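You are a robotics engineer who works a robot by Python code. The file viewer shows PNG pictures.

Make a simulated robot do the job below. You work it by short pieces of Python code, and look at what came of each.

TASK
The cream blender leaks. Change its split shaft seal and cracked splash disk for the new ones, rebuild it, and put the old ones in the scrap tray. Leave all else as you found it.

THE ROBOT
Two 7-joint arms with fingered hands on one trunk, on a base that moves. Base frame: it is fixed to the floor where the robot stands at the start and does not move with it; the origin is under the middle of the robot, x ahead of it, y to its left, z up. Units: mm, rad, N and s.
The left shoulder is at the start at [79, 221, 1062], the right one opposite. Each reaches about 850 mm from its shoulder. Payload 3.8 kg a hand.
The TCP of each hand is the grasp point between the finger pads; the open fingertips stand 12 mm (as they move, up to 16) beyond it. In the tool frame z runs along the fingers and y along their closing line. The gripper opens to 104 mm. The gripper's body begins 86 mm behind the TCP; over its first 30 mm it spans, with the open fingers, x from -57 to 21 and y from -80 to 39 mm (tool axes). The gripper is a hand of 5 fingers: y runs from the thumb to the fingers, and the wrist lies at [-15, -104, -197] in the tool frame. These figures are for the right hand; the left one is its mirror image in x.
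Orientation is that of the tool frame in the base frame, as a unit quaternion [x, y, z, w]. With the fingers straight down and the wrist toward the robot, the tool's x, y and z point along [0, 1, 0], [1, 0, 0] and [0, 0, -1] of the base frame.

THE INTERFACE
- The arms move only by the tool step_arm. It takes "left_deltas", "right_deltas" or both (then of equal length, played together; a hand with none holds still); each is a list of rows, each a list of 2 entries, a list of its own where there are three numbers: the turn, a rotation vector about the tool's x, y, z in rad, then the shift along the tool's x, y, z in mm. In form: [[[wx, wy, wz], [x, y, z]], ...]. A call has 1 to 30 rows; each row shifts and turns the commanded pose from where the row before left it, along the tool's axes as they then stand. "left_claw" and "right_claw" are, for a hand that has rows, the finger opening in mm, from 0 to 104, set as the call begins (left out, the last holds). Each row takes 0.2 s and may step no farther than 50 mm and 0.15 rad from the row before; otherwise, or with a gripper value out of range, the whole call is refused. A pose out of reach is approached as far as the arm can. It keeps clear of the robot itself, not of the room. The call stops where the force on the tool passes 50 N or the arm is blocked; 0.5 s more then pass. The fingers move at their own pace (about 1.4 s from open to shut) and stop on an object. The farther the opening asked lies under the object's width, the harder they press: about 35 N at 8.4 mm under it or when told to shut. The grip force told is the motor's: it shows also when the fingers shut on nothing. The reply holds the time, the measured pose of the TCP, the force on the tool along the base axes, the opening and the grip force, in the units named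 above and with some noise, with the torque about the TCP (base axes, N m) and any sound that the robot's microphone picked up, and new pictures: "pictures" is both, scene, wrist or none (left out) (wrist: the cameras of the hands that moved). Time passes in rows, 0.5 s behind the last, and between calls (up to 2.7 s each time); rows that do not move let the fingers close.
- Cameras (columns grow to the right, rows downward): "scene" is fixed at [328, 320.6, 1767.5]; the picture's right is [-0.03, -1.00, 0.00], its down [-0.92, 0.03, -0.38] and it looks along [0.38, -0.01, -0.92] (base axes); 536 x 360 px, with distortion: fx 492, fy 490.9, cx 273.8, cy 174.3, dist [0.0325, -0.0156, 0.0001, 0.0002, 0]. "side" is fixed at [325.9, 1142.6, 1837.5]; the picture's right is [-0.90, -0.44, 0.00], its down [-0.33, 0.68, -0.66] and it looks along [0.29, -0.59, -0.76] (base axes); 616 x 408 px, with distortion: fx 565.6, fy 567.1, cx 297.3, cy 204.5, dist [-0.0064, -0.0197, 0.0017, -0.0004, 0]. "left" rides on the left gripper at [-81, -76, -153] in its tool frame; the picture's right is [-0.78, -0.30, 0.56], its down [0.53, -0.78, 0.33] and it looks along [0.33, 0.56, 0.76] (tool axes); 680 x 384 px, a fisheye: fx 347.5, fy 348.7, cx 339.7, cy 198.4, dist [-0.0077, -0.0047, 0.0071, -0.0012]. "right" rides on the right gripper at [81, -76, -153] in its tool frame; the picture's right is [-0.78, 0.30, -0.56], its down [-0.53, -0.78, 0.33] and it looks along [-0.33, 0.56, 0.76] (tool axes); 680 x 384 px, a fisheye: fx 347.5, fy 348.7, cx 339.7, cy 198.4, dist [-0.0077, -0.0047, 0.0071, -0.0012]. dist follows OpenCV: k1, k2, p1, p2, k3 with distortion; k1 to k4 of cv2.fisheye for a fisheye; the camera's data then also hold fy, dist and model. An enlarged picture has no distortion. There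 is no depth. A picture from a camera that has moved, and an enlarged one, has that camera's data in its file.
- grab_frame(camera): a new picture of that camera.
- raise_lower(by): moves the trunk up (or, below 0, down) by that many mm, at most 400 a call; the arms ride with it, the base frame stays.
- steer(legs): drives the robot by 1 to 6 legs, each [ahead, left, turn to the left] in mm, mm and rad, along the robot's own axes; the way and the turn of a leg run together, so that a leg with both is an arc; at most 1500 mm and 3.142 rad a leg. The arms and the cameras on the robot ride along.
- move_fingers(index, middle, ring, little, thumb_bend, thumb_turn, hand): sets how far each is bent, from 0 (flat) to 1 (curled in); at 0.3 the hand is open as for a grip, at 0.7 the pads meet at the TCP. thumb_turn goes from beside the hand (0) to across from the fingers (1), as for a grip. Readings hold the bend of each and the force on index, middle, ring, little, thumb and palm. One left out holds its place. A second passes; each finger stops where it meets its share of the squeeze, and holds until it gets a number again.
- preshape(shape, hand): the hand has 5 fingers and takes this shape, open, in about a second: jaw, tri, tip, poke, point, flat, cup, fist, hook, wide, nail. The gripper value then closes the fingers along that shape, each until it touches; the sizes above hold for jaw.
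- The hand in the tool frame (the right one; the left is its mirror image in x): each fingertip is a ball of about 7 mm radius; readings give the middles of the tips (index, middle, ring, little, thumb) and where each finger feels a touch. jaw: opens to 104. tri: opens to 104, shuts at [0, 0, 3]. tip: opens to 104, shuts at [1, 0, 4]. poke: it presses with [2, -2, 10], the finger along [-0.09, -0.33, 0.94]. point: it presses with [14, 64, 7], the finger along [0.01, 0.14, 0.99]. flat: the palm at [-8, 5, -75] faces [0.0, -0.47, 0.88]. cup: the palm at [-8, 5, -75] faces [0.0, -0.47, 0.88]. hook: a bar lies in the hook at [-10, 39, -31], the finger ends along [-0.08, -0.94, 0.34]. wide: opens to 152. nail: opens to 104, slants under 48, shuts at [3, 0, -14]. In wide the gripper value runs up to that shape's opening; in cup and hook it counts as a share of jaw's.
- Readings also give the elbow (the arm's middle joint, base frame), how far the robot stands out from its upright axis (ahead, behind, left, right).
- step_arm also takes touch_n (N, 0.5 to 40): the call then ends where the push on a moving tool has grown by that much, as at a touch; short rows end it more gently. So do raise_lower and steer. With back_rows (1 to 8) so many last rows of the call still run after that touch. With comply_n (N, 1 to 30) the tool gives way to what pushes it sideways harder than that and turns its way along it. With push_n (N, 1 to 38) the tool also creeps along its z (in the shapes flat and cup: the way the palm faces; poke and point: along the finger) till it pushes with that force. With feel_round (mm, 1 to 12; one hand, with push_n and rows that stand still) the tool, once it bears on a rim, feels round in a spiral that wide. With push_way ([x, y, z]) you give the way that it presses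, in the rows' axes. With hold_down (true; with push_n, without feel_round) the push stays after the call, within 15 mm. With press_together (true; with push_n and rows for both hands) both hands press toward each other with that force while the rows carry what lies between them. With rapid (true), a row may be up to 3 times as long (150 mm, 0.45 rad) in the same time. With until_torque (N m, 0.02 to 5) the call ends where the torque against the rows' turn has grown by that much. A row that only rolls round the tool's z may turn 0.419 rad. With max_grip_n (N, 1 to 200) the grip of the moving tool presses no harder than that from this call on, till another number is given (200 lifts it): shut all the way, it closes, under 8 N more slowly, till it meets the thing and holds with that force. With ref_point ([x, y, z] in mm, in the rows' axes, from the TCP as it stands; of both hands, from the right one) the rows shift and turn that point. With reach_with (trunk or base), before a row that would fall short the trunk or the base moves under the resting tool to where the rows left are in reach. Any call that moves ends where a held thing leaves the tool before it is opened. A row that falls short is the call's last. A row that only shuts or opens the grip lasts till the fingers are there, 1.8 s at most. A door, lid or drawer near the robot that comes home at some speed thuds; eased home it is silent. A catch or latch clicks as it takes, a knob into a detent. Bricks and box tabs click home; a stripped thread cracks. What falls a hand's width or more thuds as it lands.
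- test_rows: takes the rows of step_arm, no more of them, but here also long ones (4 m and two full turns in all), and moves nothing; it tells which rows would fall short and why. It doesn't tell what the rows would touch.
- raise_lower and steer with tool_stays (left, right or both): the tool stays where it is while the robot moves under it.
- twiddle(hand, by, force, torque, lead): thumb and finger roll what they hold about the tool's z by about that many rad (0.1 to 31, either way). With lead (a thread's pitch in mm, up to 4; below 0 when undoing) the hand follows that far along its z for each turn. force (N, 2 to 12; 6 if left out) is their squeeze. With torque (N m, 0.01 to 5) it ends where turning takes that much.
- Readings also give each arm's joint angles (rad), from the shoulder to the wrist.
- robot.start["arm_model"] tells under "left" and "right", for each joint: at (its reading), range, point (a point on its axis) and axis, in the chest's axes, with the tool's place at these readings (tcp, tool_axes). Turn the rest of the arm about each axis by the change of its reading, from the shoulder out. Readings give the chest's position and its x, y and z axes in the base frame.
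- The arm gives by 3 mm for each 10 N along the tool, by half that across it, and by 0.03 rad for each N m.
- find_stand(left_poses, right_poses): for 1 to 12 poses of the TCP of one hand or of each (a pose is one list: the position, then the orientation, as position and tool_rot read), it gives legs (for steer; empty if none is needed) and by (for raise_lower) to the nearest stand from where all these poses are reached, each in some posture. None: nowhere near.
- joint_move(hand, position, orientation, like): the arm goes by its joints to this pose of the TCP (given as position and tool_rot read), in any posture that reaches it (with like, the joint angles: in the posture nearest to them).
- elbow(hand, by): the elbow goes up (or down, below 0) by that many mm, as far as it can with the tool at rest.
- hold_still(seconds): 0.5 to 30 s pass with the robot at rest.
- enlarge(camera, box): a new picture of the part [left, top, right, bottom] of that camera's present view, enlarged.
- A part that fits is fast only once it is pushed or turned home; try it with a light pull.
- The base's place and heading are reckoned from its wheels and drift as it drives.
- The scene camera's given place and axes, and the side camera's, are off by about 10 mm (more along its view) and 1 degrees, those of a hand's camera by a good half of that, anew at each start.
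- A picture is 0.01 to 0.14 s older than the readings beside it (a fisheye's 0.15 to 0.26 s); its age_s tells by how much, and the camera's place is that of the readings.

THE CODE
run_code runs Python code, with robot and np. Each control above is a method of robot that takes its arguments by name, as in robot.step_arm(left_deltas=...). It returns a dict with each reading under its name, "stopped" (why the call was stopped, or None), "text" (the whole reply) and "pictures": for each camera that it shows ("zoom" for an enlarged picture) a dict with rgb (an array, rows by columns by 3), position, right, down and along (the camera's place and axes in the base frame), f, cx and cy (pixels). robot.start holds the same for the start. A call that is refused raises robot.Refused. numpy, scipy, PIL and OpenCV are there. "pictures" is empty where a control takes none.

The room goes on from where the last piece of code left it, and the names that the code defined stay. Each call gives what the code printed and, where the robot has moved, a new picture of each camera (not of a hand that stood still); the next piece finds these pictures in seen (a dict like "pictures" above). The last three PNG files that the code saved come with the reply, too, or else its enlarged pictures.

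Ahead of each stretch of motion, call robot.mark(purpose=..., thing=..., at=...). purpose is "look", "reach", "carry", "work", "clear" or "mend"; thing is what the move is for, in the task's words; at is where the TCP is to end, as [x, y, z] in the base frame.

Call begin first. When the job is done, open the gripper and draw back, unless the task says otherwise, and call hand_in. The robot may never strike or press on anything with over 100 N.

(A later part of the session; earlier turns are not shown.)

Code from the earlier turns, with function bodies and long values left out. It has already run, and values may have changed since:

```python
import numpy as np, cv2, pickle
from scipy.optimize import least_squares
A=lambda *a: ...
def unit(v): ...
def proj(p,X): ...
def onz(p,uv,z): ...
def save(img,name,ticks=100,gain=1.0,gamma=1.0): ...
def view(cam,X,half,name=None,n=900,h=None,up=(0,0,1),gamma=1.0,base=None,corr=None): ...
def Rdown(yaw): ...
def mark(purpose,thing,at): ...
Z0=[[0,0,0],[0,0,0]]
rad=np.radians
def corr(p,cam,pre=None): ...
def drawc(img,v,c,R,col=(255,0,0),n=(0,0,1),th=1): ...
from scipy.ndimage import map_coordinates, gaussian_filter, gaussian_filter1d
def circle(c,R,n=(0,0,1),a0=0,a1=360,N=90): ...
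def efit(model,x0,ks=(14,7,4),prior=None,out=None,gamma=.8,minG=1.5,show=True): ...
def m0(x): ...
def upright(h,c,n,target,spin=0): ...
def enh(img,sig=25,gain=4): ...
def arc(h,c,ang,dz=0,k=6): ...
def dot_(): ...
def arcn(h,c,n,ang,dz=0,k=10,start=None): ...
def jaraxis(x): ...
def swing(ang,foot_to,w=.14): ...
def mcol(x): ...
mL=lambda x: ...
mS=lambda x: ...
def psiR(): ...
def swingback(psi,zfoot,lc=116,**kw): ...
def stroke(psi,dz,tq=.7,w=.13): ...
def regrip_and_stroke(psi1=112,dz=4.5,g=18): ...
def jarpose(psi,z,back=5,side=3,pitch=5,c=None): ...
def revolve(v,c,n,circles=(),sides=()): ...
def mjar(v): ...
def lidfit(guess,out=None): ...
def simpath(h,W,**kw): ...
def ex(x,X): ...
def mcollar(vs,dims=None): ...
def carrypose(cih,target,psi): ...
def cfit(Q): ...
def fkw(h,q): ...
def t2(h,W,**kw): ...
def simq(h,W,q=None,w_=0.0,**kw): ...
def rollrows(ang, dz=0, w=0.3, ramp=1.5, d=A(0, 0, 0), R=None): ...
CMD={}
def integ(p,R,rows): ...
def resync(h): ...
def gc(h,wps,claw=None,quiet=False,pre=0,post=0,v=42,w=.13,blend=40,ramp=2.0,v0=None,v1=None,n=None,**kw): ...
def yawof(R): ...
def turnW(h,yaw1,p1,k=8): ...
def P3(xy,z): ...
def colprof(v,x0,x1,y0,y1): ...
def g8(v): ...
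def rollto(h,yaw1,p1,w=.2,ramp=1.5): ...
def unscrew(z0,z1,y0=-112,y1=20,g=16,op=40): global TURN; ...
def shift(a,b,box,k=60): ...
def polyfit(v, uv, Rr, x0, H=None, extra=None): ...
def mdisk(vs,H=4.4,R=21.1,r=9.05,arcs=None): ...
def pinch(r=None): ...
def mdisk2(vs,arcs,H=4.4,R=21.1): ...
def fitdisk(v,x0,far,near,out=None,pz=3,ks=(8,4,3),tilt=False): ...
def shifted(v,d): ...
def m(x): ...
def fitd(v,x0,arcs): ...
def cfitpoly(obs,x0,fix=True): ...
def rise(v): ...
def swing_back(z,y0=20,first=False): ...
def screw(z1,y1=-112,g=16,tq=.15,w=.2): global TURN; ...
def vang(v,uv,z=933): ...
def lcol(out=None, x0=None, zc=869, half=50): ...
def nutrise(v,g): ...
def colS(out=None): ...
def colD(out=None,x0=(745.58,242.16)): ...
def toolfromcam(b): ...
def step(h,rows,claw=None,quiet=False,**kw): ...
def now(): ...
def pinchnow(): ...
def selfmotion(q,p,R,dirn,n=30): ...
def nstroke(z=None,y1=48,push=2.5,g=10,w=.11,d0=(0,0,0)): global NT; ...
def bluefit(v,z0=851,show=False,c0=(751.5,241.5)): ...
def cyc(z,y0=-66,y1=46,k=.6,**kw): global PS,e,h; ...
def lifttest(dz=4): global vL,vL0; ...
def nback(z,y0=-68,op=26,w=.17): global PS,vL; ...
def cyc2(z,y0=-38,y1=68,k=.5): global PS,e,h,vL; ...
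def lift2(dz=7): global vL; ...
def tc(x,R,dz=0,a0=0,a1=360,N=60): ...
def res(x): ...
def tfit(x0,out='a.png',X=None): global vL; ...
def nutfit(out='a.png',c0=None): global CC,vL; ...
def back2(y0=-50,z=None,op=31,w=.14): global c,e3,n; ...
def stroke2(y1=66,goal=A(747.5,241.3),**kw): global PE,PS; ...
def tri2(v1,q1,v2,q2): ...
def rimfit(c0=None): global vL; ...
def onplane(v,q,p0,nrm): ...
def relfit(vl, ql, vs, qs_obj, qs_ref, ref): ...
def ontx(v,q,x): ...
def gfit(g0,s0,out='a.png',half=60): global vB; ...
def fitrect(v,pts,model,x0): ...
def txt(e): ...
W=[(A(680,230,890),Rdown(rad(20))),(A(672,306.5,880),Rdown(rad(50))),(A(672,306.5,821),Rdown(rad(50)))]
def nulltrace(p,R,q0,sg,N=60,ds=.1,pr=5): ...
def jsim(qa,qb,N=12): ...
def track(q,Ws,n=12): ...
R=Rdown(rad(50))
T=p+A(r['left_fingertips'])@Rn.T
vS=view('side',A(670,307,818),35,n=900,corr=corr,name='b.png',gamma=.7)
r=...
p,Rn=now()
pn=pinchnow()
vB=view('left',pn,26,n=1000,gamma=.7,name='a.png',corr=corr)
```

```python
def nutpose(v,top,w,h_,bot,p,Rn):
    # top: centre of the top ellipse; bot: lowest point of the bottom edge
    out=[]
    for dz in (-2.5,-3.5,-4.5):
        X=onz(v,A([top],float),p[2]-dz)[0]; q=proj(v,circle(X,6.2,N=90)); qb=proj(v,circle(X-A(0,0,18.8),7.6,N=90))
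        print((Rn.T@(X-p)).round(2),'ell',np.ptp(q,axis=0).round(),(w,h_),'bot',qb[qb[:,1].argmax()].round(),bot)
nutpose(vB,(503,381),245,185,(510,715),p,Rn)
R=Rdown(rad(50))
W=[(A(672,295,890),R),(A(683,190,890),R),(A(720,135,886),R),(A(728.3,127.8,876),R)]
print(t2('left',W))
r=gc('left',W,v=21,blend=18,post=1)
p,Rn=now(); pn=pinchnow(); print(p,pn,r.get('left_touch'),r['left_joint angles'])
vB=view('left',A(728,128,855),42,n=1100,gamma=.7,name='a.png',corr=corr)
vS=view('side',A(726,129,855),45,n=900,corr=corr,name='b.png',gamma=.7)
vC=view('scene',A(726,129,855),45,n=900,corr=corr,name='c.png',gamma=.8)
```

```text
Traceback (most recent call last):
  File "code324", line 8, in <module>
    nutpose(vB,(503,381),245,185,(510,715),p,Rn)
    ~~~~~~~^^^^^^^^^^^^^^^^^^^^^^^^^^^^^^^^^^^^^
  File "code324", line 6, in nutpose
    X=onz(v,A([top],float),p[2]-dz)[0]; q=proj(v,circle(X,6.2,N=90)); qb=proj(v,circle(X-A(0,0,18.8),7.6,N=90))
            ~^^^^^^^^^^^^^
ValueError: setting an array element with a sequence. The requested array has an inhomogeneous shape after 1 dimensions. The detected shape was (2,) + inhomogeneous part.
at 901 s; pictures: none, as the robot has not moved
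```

```python
def nutpose(v,top,w,h_,bot,p,Rn):
    for dz in (-2.5,-3.5,-4.5):
        X=onz(v,np.array([top],float),p[2]-dz)[0]; q=proj(v,circle(X,6.2,N=90)); qb=proj(v,circle(X-A(0,0,18.8),7.6,N=90))
        print((Rn.T@(X-p)).round(2),'ell',np.ptp(q,axis=0).round(),(w,h_),'bot',qb[qb[:,1].argmax()].round(),bot)
nutpose(vB,(503,381),245,185,(510,715),p,Rn)
R=Rdown(rad(50))
W=[(A(672,295,890),R),(A(683,190,890),R),(A(720,135,886),R),(A(728.3,127.8,876),R)]
print(t2('left',W))
r=gc('left',W,v=21,blend=18,post=1)
p,Rn=now(); pn=pinchnow(); print(p,pn,r.get('left_touch'),r['left_joint angles'])
vB=view('left',A(728,128,855),42,n=1100,gamma=.7,name='a.png',corr=corr)
vS=view('side',A(726,129,855),45,n=900,corr=corr,name='b.png',gamma=.7)
vC=view('scene',A(726,129,855),45,n=900,corr=corr,name='c.png',gamma=.8)
```

```text
[ 2.41  3.16 -2.48] ell [242. 190.] (245, 185) bot [502. 706.] (510, 715)
[ 1.85  2.6  -3.48] ell [244. 191.] (245, 185) bot [502. 709.] (510, 715)
[ 1.3   2.04 -4.49] ell [246. 193.] (245, 185) bot [502. 711.] (510, 715)
(7, 'every row is in reach')
L t904 p [728.4 126.  876.5] yaw 50.0 z [-0.009, 0.005, -1.0] F [-0.2, -0.3, -0.6] T [0.01, 0.0, 0.0] w 16.3 g 8.0 ff [6.8, 0.1, 0.0, 0.0, 6.6, 0.0]
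[728.71 125.82 876.35] [730.04 125.36 873.19] [[-1.7, 8.5, 2.1], None, None, None, [-0.1, -6.9, 2.2]] [-0.035, 0.464, -0.293, 2.157, -0.239, -1.873, 1.405]
at 904 s; pictures: scene, left, side, a.png, b.png, c.png
```

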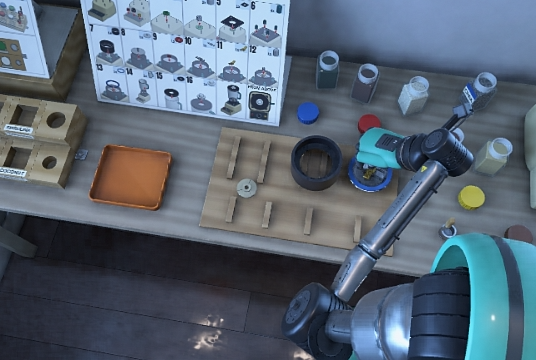

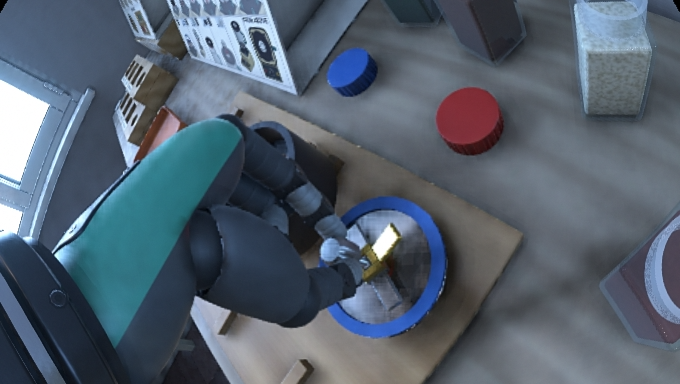

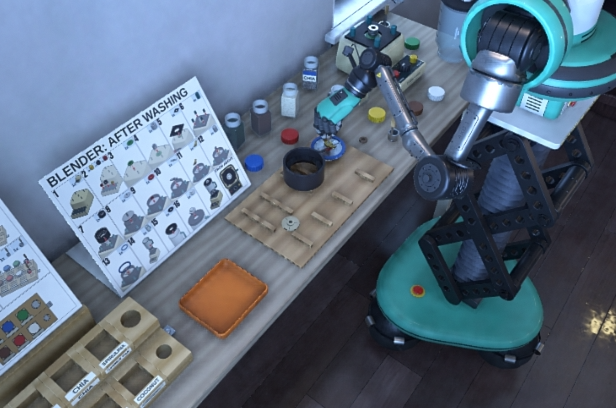

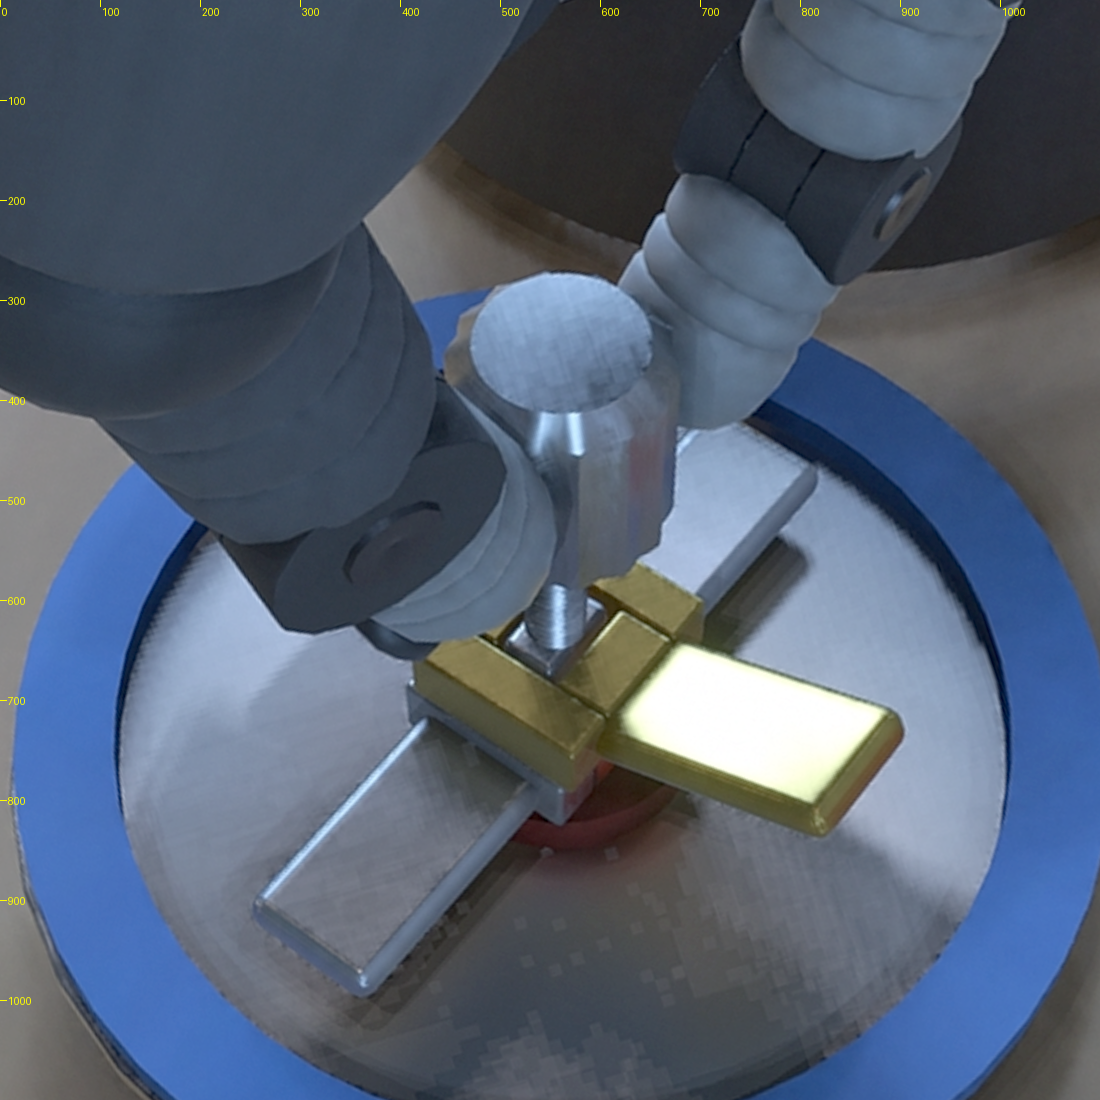

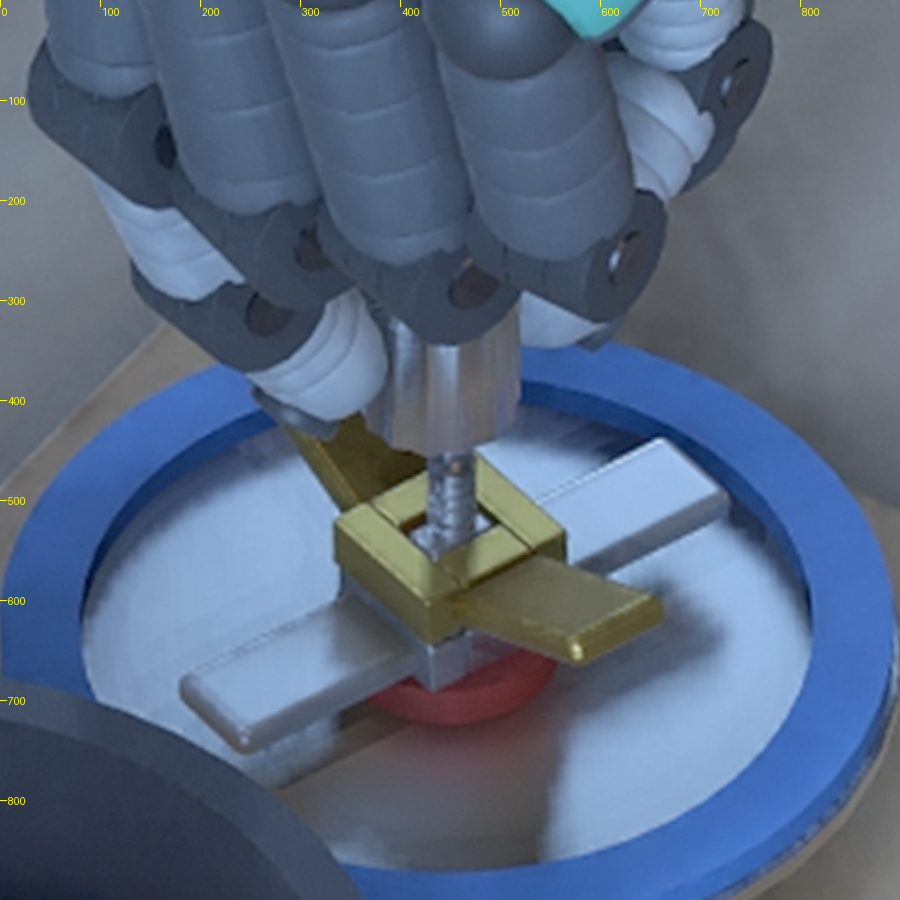

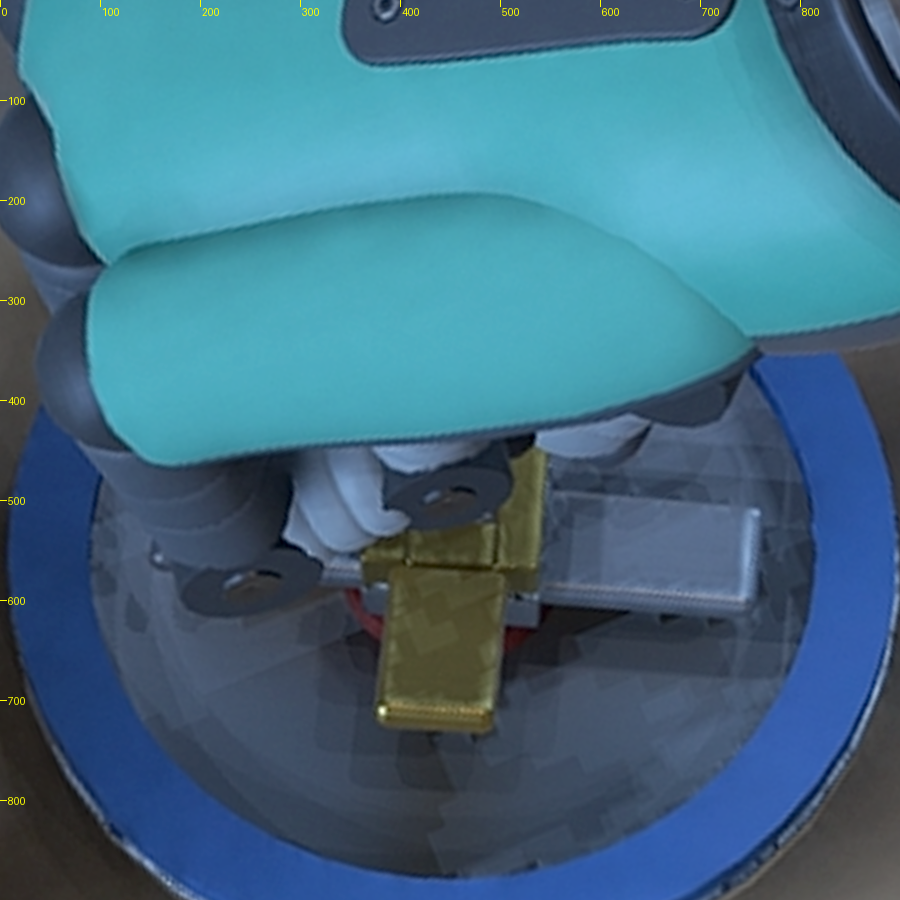

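```python
R=CMD['left'][1]; d=R.T@A(-.9,-.1,0)
r=step('left',[[[0,0,0],[d[0],d[1],1.5]]]+[[[0,0,0],[0,0,1.3]]]*11+[Z0],touch_n=1.3)
print(r.get('left_touch'),now()[0],r['left_finger forces'])
vB=view('left',A(728,128,853),36,n=1100,gamma=.7,name='a.png',corr=corr)
vS=view('side',A(726,129,850),40,n=900,corr=corr,name='b.png',gamma=.7)
```

```text
L t906 p [726.9 126.4 868. ] yaw 50.0 z [-0.007, 0.005, -1.0] F [-0.5, -0.1, 0.2] T [0.01, 0.0, -0.01] w 16.2 g 7.7 ff [6.8, 0.1, 0.0, 0.1, 6.8, 0.1]
   stopped: stopped in row 9 (left hand): the force on the tool changed by as much as was asked; the commanded pose now lies on the row's line, as far along as the tool got []
[[-0.6, 8.0, 1.5], None, None, None, [0.0, -6.9, 1.7]] [726.71 126.89 866.77] [6.8, 0.1, 0.0, 0.1, 6.8, 0.1]
at 906 s; pictures: scene, left, side, a.png, b.png
```

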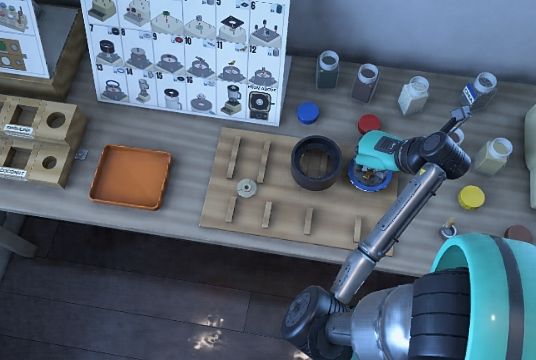

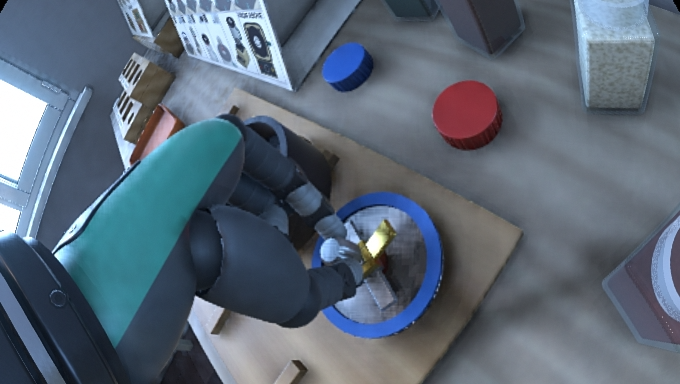

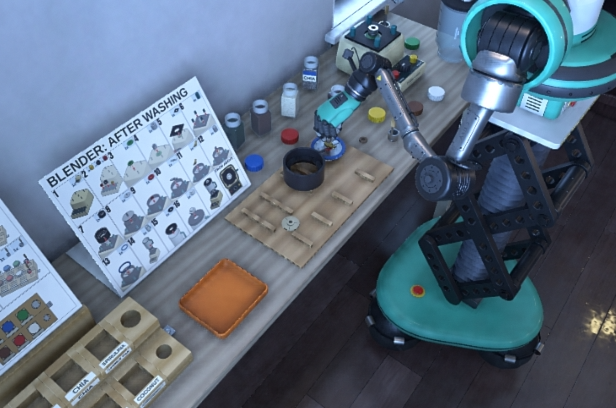

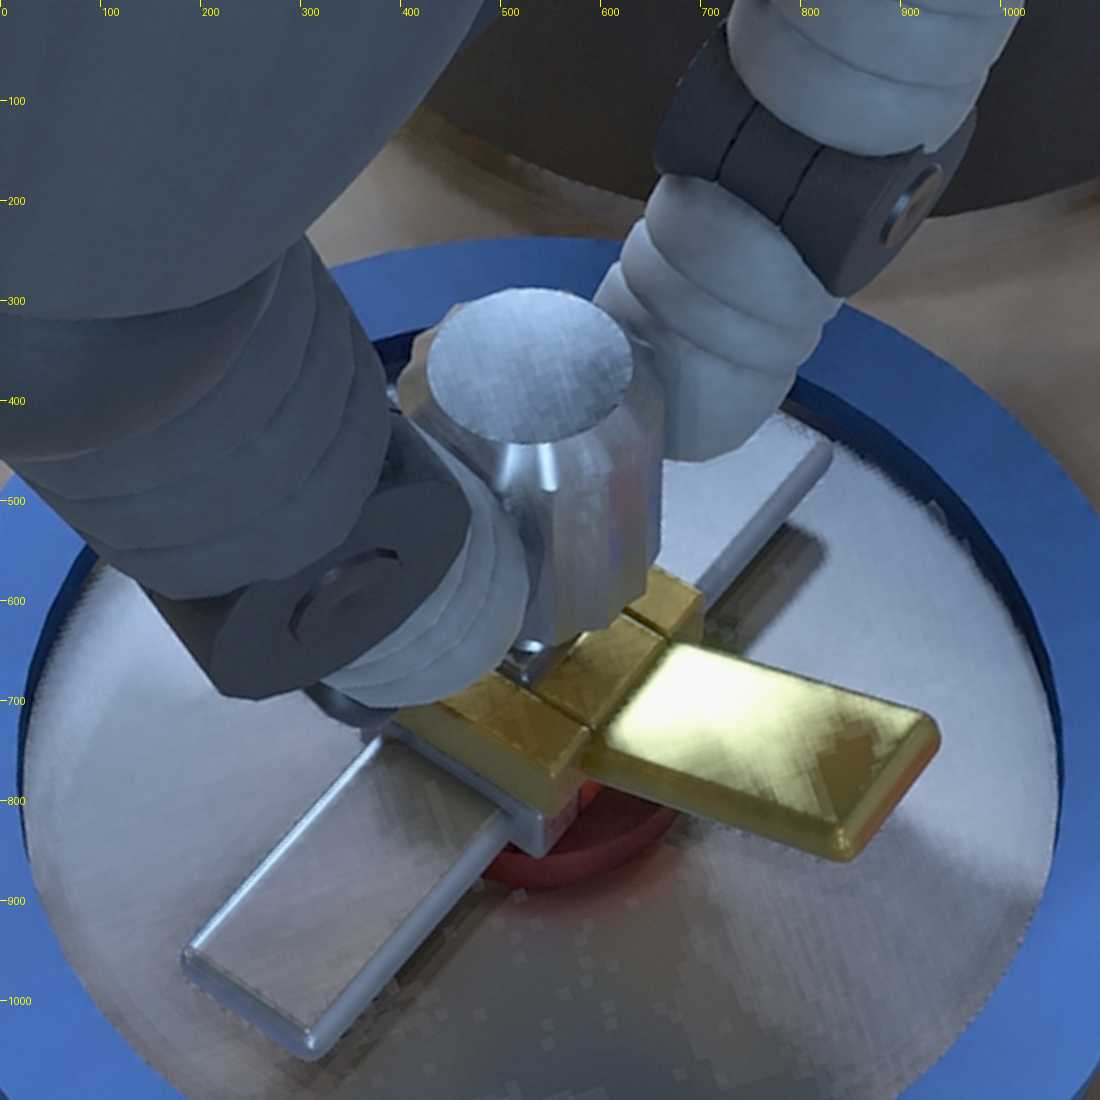

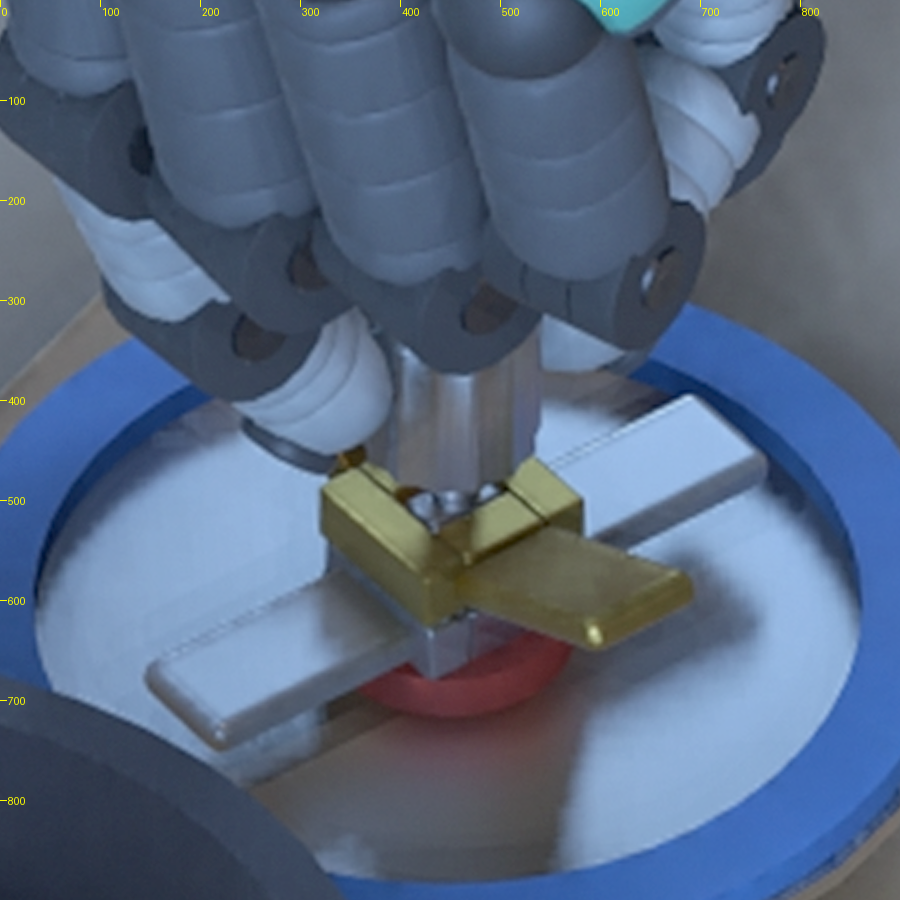

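```python
mark('work','blade nut',[727,127,860])
r=step('left',[Z0]*5,push_n=3,max_grip_n=10,claw=0)
print(r.get('left_touch'),now()[0],r['left_finger forces'])
vB=view('left',A(728,128,853),36,n=1100,gamma=.7,name='a.png',corr=corr)
vS=view('side',A(726,129,850),40,n=900,corr=corr,name='b.png',gamma=.7)
```

```text
L t907 p [727.8 128.  862.8] yaw 50.0 z [-0.004, 0.006, -1.0] F [-0.6, 0.4, 2.4] T [0.01, 0.0, -0.03] w 14.5 g 6.9 ff [3.8, 0.1, 0.0, 0.0, 3.8, 0.0]
[[-1.1, 8.3, 2.8], None, None, None, [-0.2, -7.8, 1.7]] [727.38 127.27 862.7 ] [3.8, 0.1, 0.0, 0.0, 3.8, 0.0]
at 907 s; pictures: scene, left, side, a.png, b.png
```

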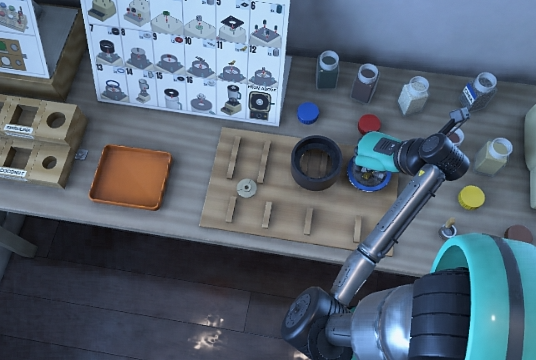

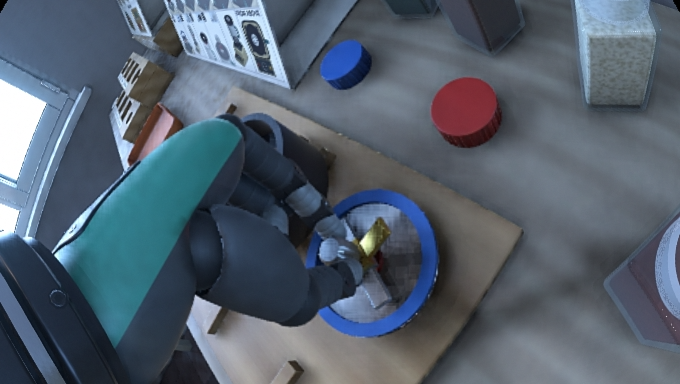

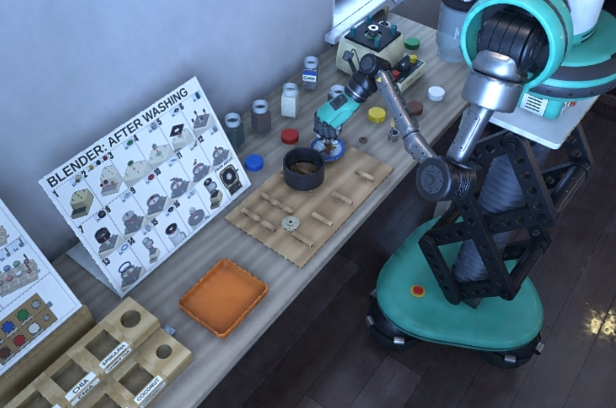

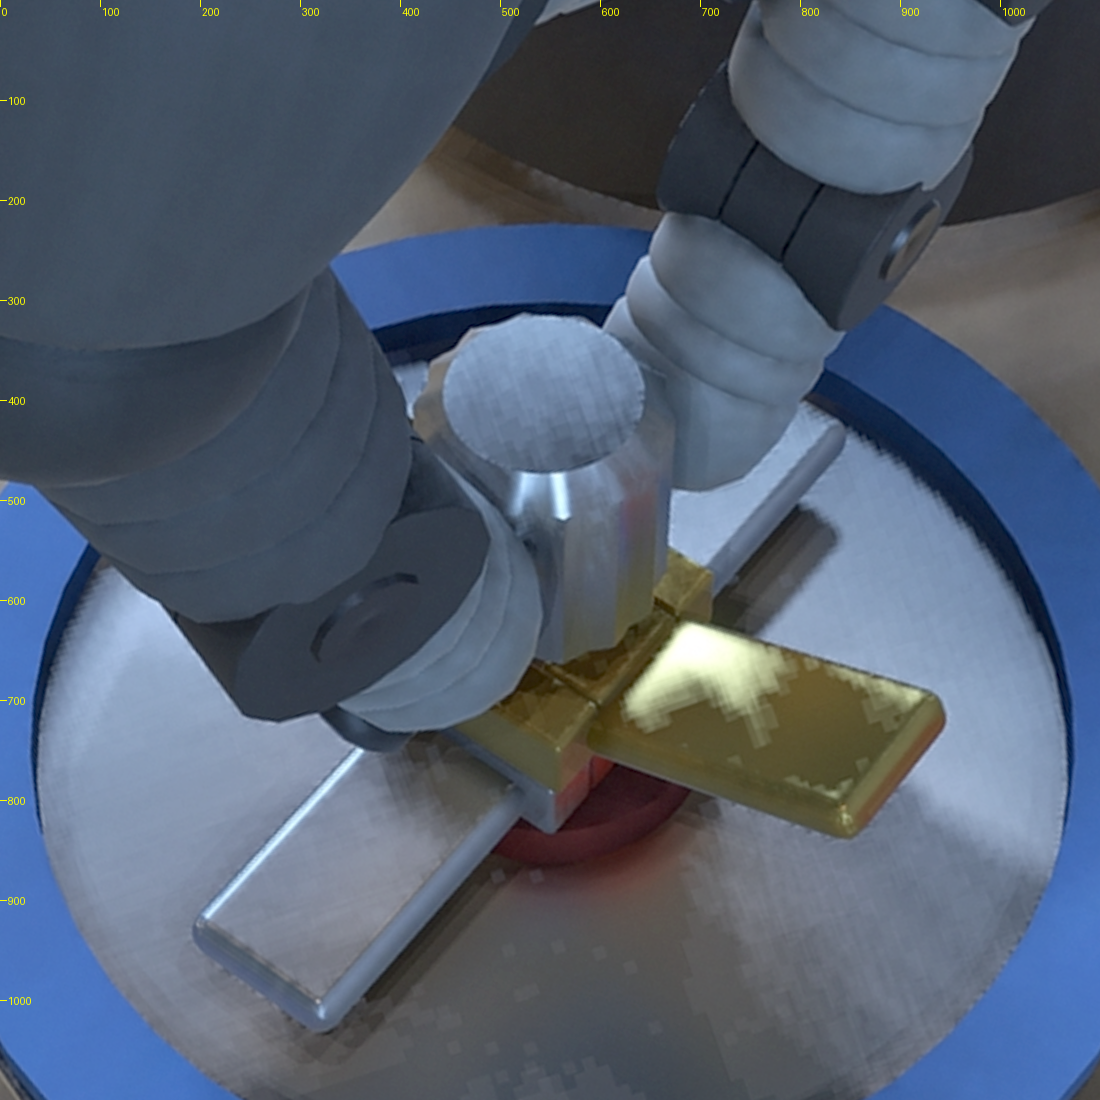

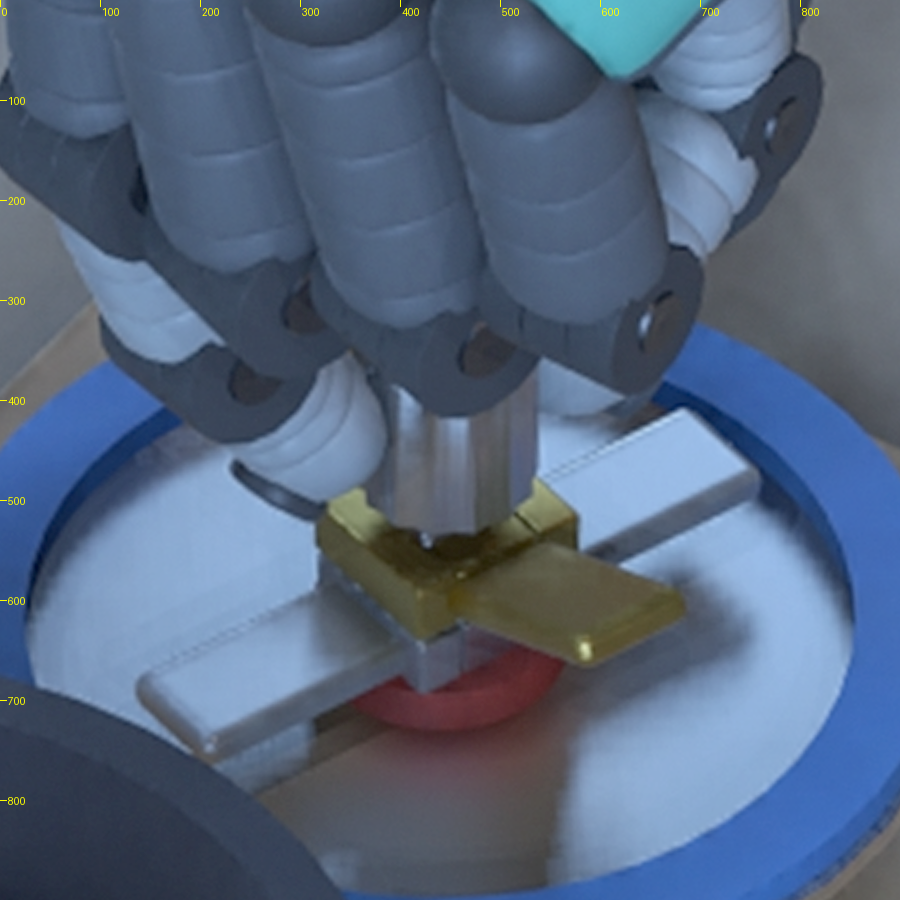

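```python
GC=A(728,128.5,832.2)
def afit(out='a.png',NH=33.,show=True):
    global vB,GC
    vB=view('left',GC+A(0,0,8),58,n=1160,gamma=.7,corr=corr)
    az=np.degrees(np.arctan2(GC[1]-vB['position'][1],GC[0]-vB['position'][0]))
    g=bluefit(vB,c0=GC[:2],z0=832.2); d=g-vB['position']; g=g+d*(832.2-g[2])/d[2]
    mdl=lambda x:[(vB,circle(x[:3],37.2,a0=az-262,a1=az-60,N=110)),(vB,circle(x[:3],45.5,a0=az-120,a1=az-60,N=30)),(vB,circle(x[:3],45.5,a0=az-262,a1=az-240,N=12))]
    g=efit(mdl,g,ks=(14,6,3),show=False); GC=g.copy()
    im=gaussian_filter(g8(vB).astype(float).mean(2),1.2); G=np.gradient(im); best=(-1,)
    q0=proj(vB,circle(g+A(0,0,NH),6.2,N=48)); nn=unit(q0-q0.mean(0))
    for du in range(-16,17):
        for dv in range(-30,31):
            u=np.round(q0+A(du,dv)).astype(int); s=np.mean(np.minimum(np.abs(G[1][u[:,1],u[:,0]]*nn[:,0]+G[0][u[:,1],u[:,0]]*nn[:,1]),4))
            if s>best[0]: best=(s,du,dv)
    qn=proj(vB,g+A(0,0,NH))+A(best[1:]); n=onz(vB,qn[None],g[2]+NH)[0]
    s=least_squares(lambda h:(proj(vB,g+A(0,0,h[0]))-qn)[1:],[NH]).x[0]
    im=g8(vB).copy(); drawc(im,vB,g,37.2); drawc(im,vB,g,45.5); drawc(im,vB,n,6.2); save(im,out)
    pn=pinchnow(); R=CMD['left'][1]
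    if show: print('  gasket',g,'nut',n,'h~%.1f'%s,'nut-pinch',(n-pn),'tool',(R.T@(n-pn))[:2],'q%.1f'%best[0],'CMD',CMD['left'][0])
    return g,n,n-pn
g,n,e3=afit(NH=34.6)
p0=CMD['left'][0]; rows=rollto('left',-128,p0+A(1.0,1.0,0),w=.16)
t=robot.test_rows(left_deltas=rows); print(len(rows),t['text'][:200])
```

```text
gasket [728.   129.97 831.73] nut [727.41 130.6  866.33] h~35.5 nut-pinch [-1.47  3.98  7.15] tool [3.75 2.1 ] q3.9 CMD [726.9 126.4 862.8]
21 every row is in reach
left fingertips at the last pose, as now bent (base frame): [[719.0, 119.0, 858.0], [736.0, 125.0, 919.0], [751.0, 117.0, 926.0], [761.0, 110.0, 931.0], [735.0, 140.0, 858.0]]
at 907 s; pictures: scene, side, a.png
```

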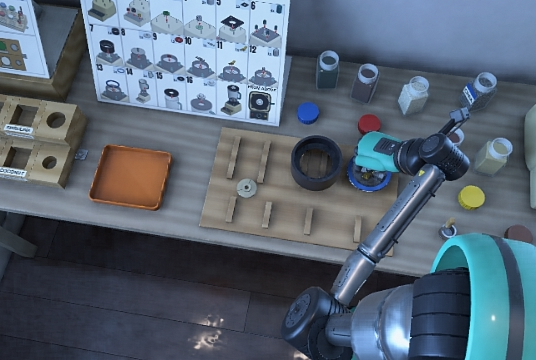

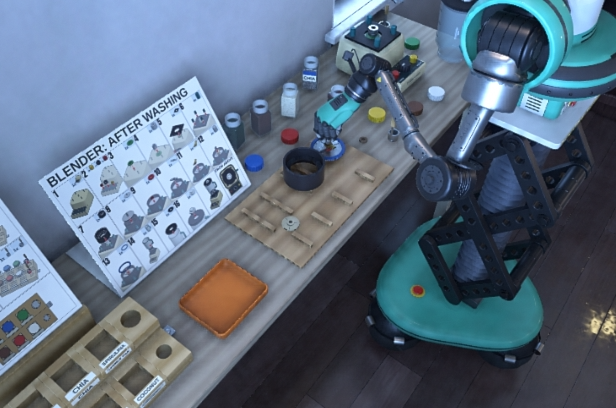

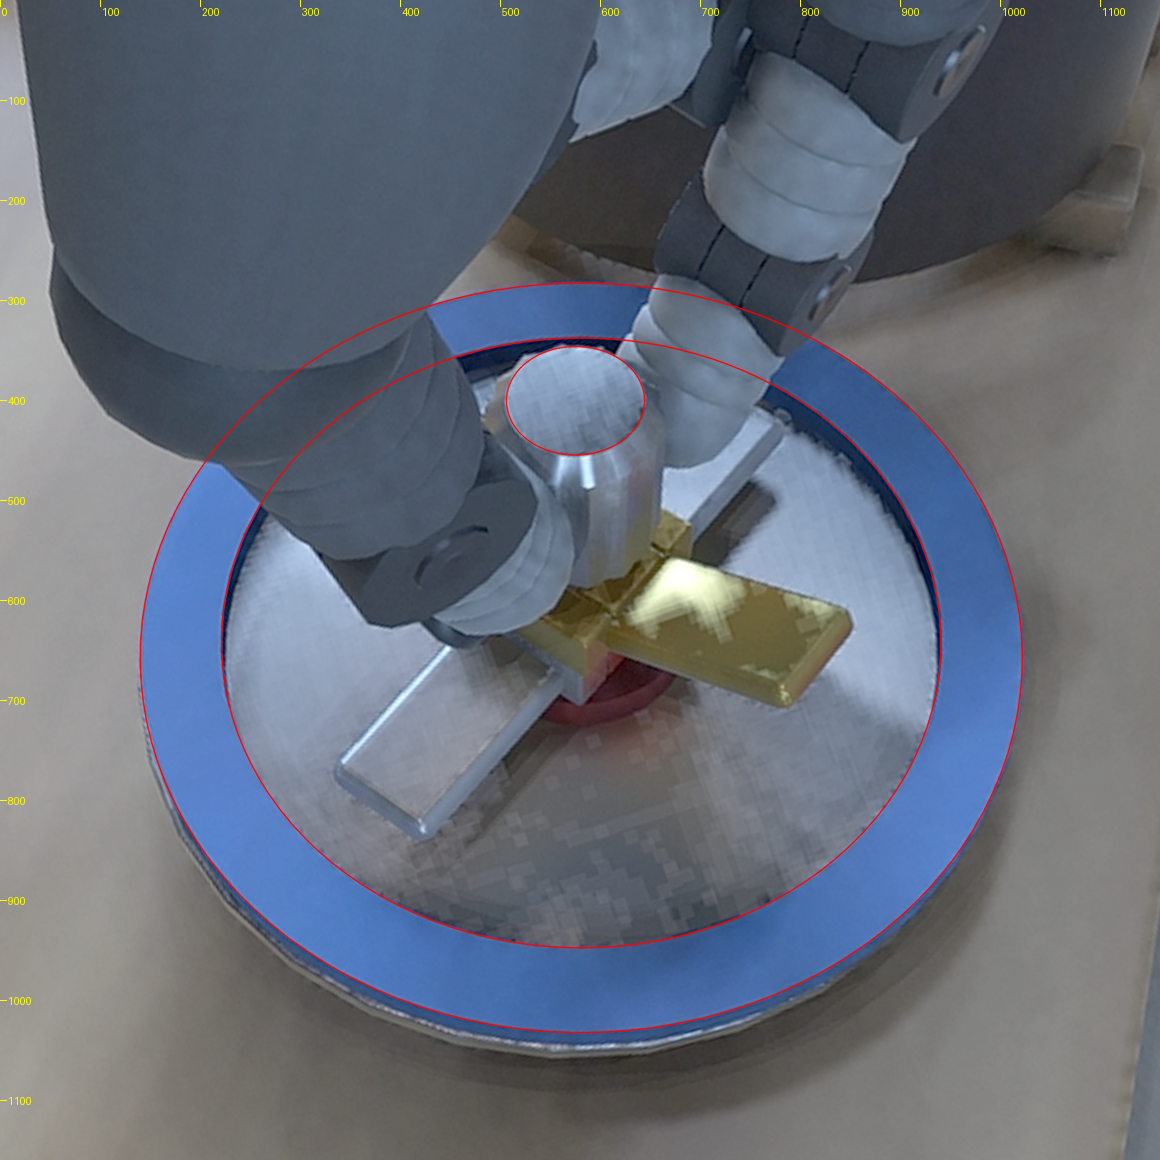

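```python
NT=0
r=step('left',rows+[Z0],push_n=3); NT+=178
print(r.get('left_touch'),A(r['left_fingertips'])[[0,4]].tolist(),r['left_joint angles'],r['left_elbow'],now()[0])
g,n,e3=afit(NH=34.3)
vS=view('side',A(726,129,850),50,n=900,corr=corr,name='b.png',gamma=.7)
vC=view('scene',A(726,129,850),50,n=900,corr=corr,name='c.png',gamma=.8)
```

```text
L t912 p [727.8 129.3 861.2] yaw -127.9 z [-0.001, 0.004, -1.0] F [-1.2, 1.2, 3.0] T [-0.01, 0.0, 0.0] w 14.9 g 9.4 ff [8.6, 0.0, 0.0, 0.0, 9.3, 0.0]
[[-1.2, 8.8, 3.2], None, None, None, [-0.8, -7.0, 2.4]] [[-1.5, 12.6, 3.4], [-0.8, -11.8, 3.1]] [0.417, 0.974, -0.552, 1.58, 1.655, -1.569, -1.712] [514.4, 351.1, 1100.8] [728.15 130.67 859.2 ]
  gasket [728.72 128.89 829.82] nut [728.08 128.13 864.12] h~35.2 nut-pinch [ 1.09 -2.94  8.16] tool [2.6  1.65] q3.0 CMD [727.9 127.4 860.3]
at 912 s; pictures: scene, left, side, a.png, b.png, c.png
```

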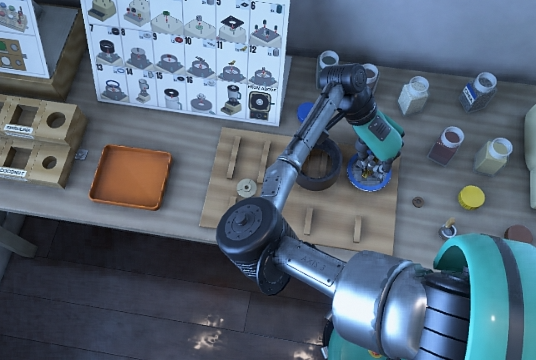

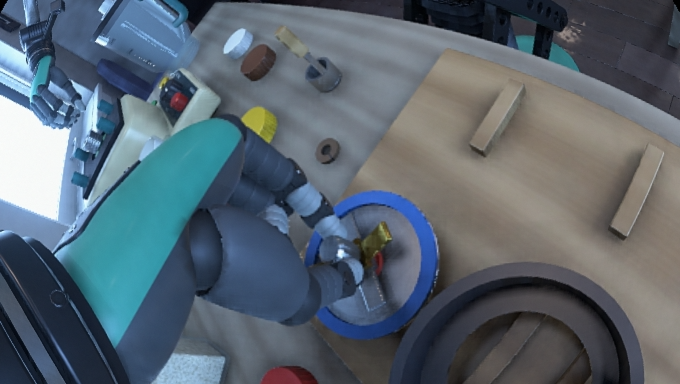

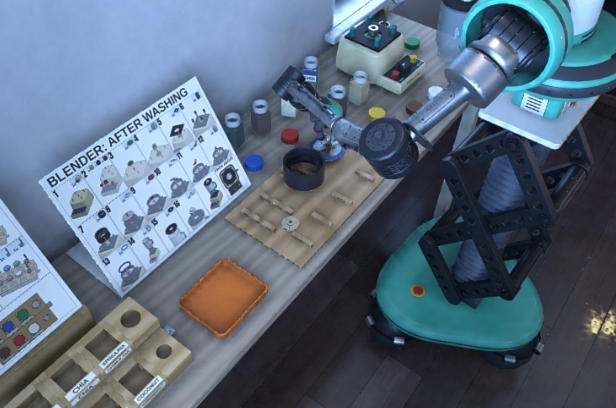

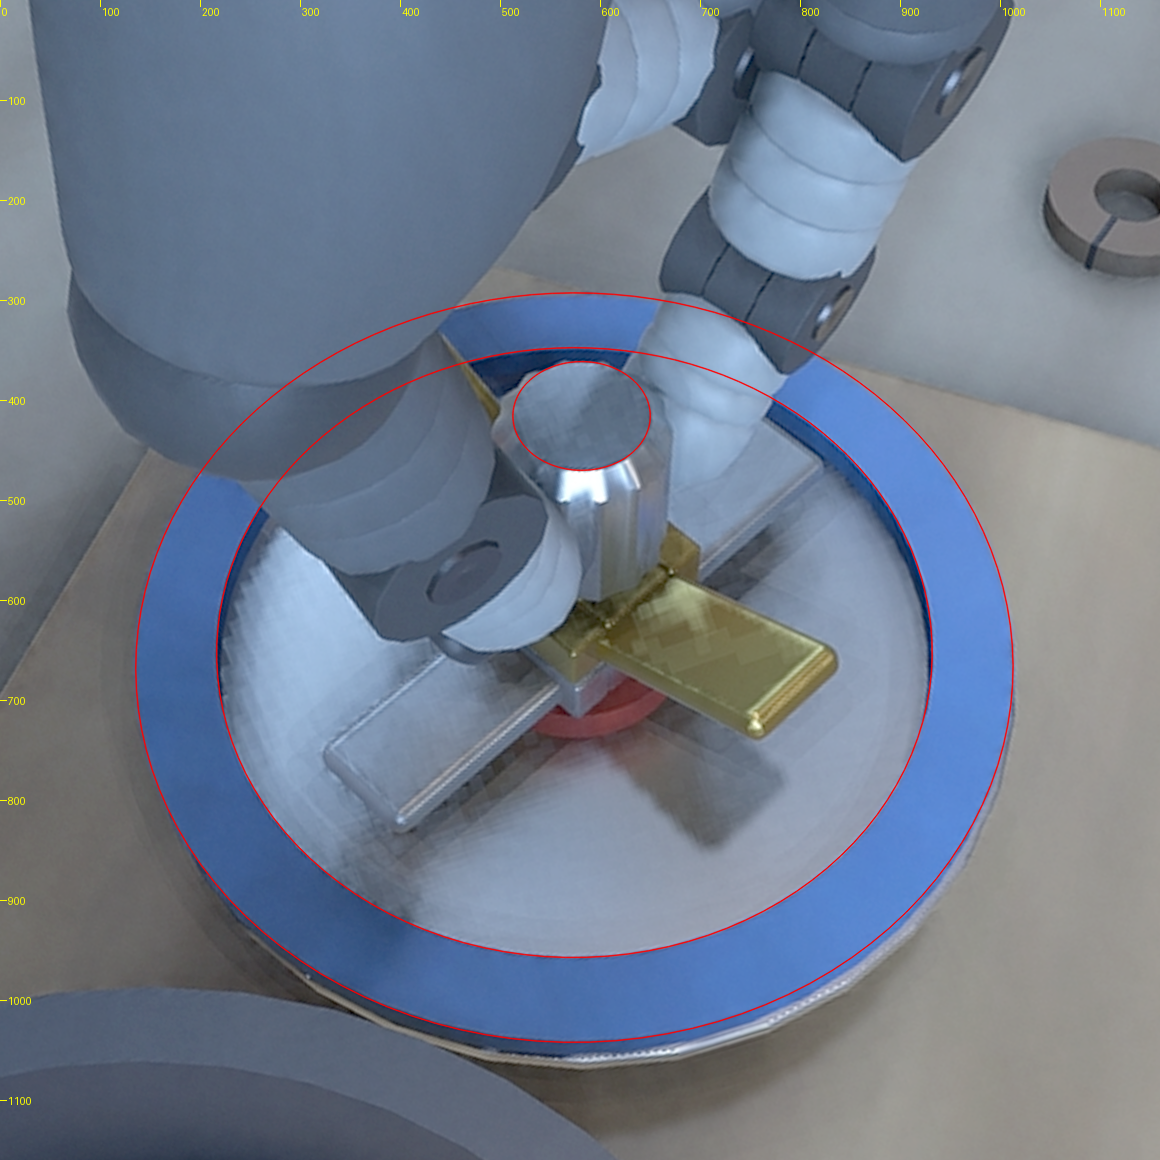

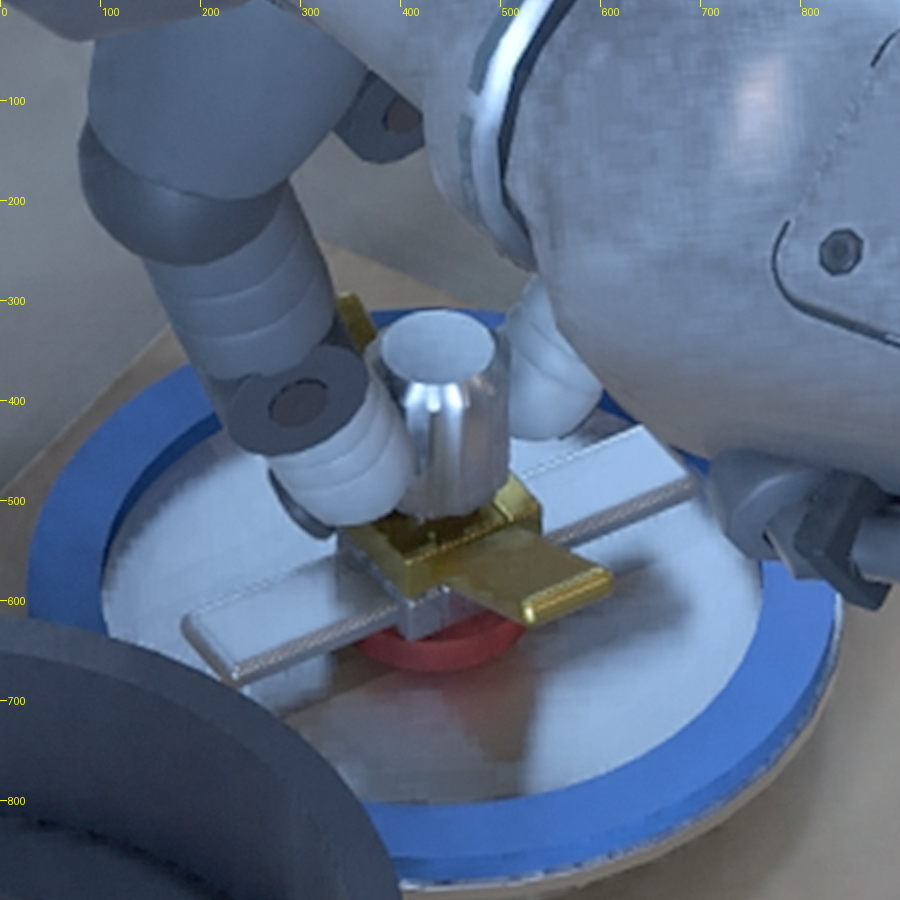

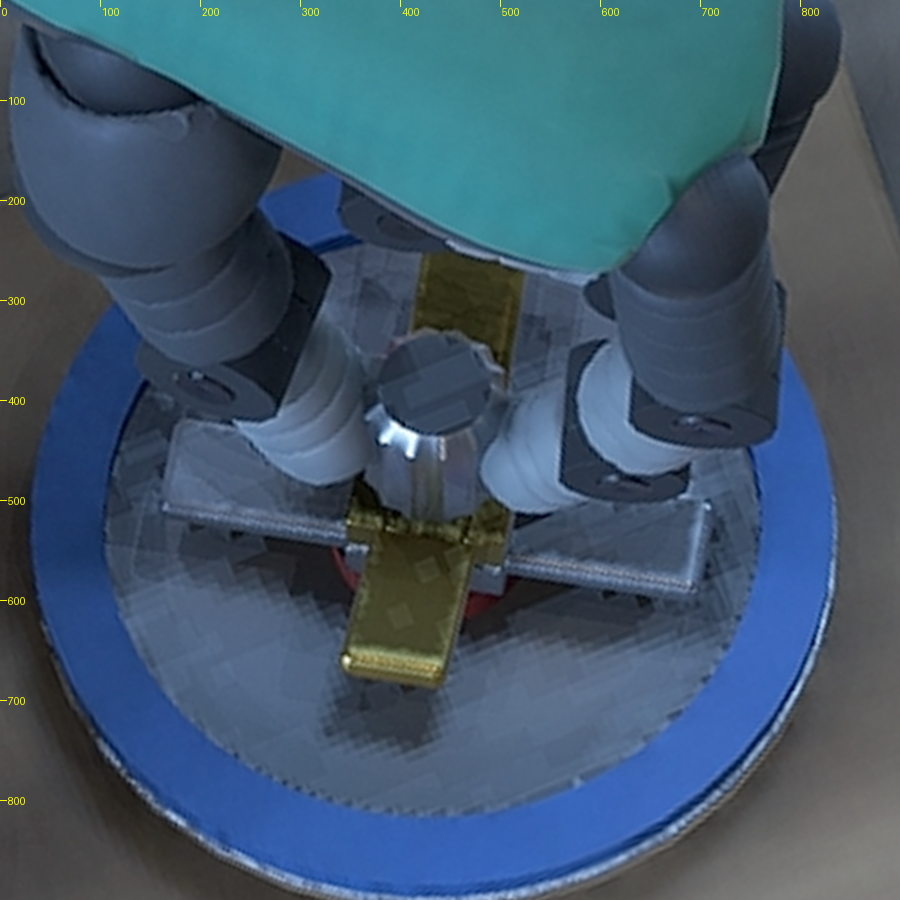

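```python
def backsw(P,y0=50,op=30,w=.19):
    rows=rollto('left',y0,P,w=w)
    for k in (0,1): rows[k][1][2]-=1.6
    for k in (-4,-3,-2,-1): rows[k][1][2]+=.8
    return step('left',[Z0]+rows+[Z0],claw=op)
def sideh(name='b.png'):
    global vS
    vS=view('side',A(726,129,848),32,n=900,corr=corr,name=name,gamma=.7)
r=backsw(A(727.3,126.9,864.5))
g,n,e3=afit(NH=35.2); p,Rn=now(); print('rel TCP',Rn.T@(n-p),r['left_joint angles'])
```

```text
L t917 p [727.9 128.9 864.2] yaw 50.0 z [-0.003, 0.003, -1.0] F [-0.5, -0.6, -0.1] T [0.0, 0.01, -0.03] w 28.2 g 0.1 ff [0.1, 0.0, 0.1, 0.0, 0.0, 0.0]
  gasket [729.39 130.11 831.87] nut [728.7  129.82 867.07] h~34.9 nut-pinch [0.14 2.19 4.89] tool [1.34 1.76] q3.3 CMD [727.3 126.9 864.5]
rel TCP [ 1.12  1.39 -1.38] [-0.03, 0.536, -0.335, 2.142, -0.18, -1.854, 1.489]
at 917 s; pictures: scene, left, side, a.png
```

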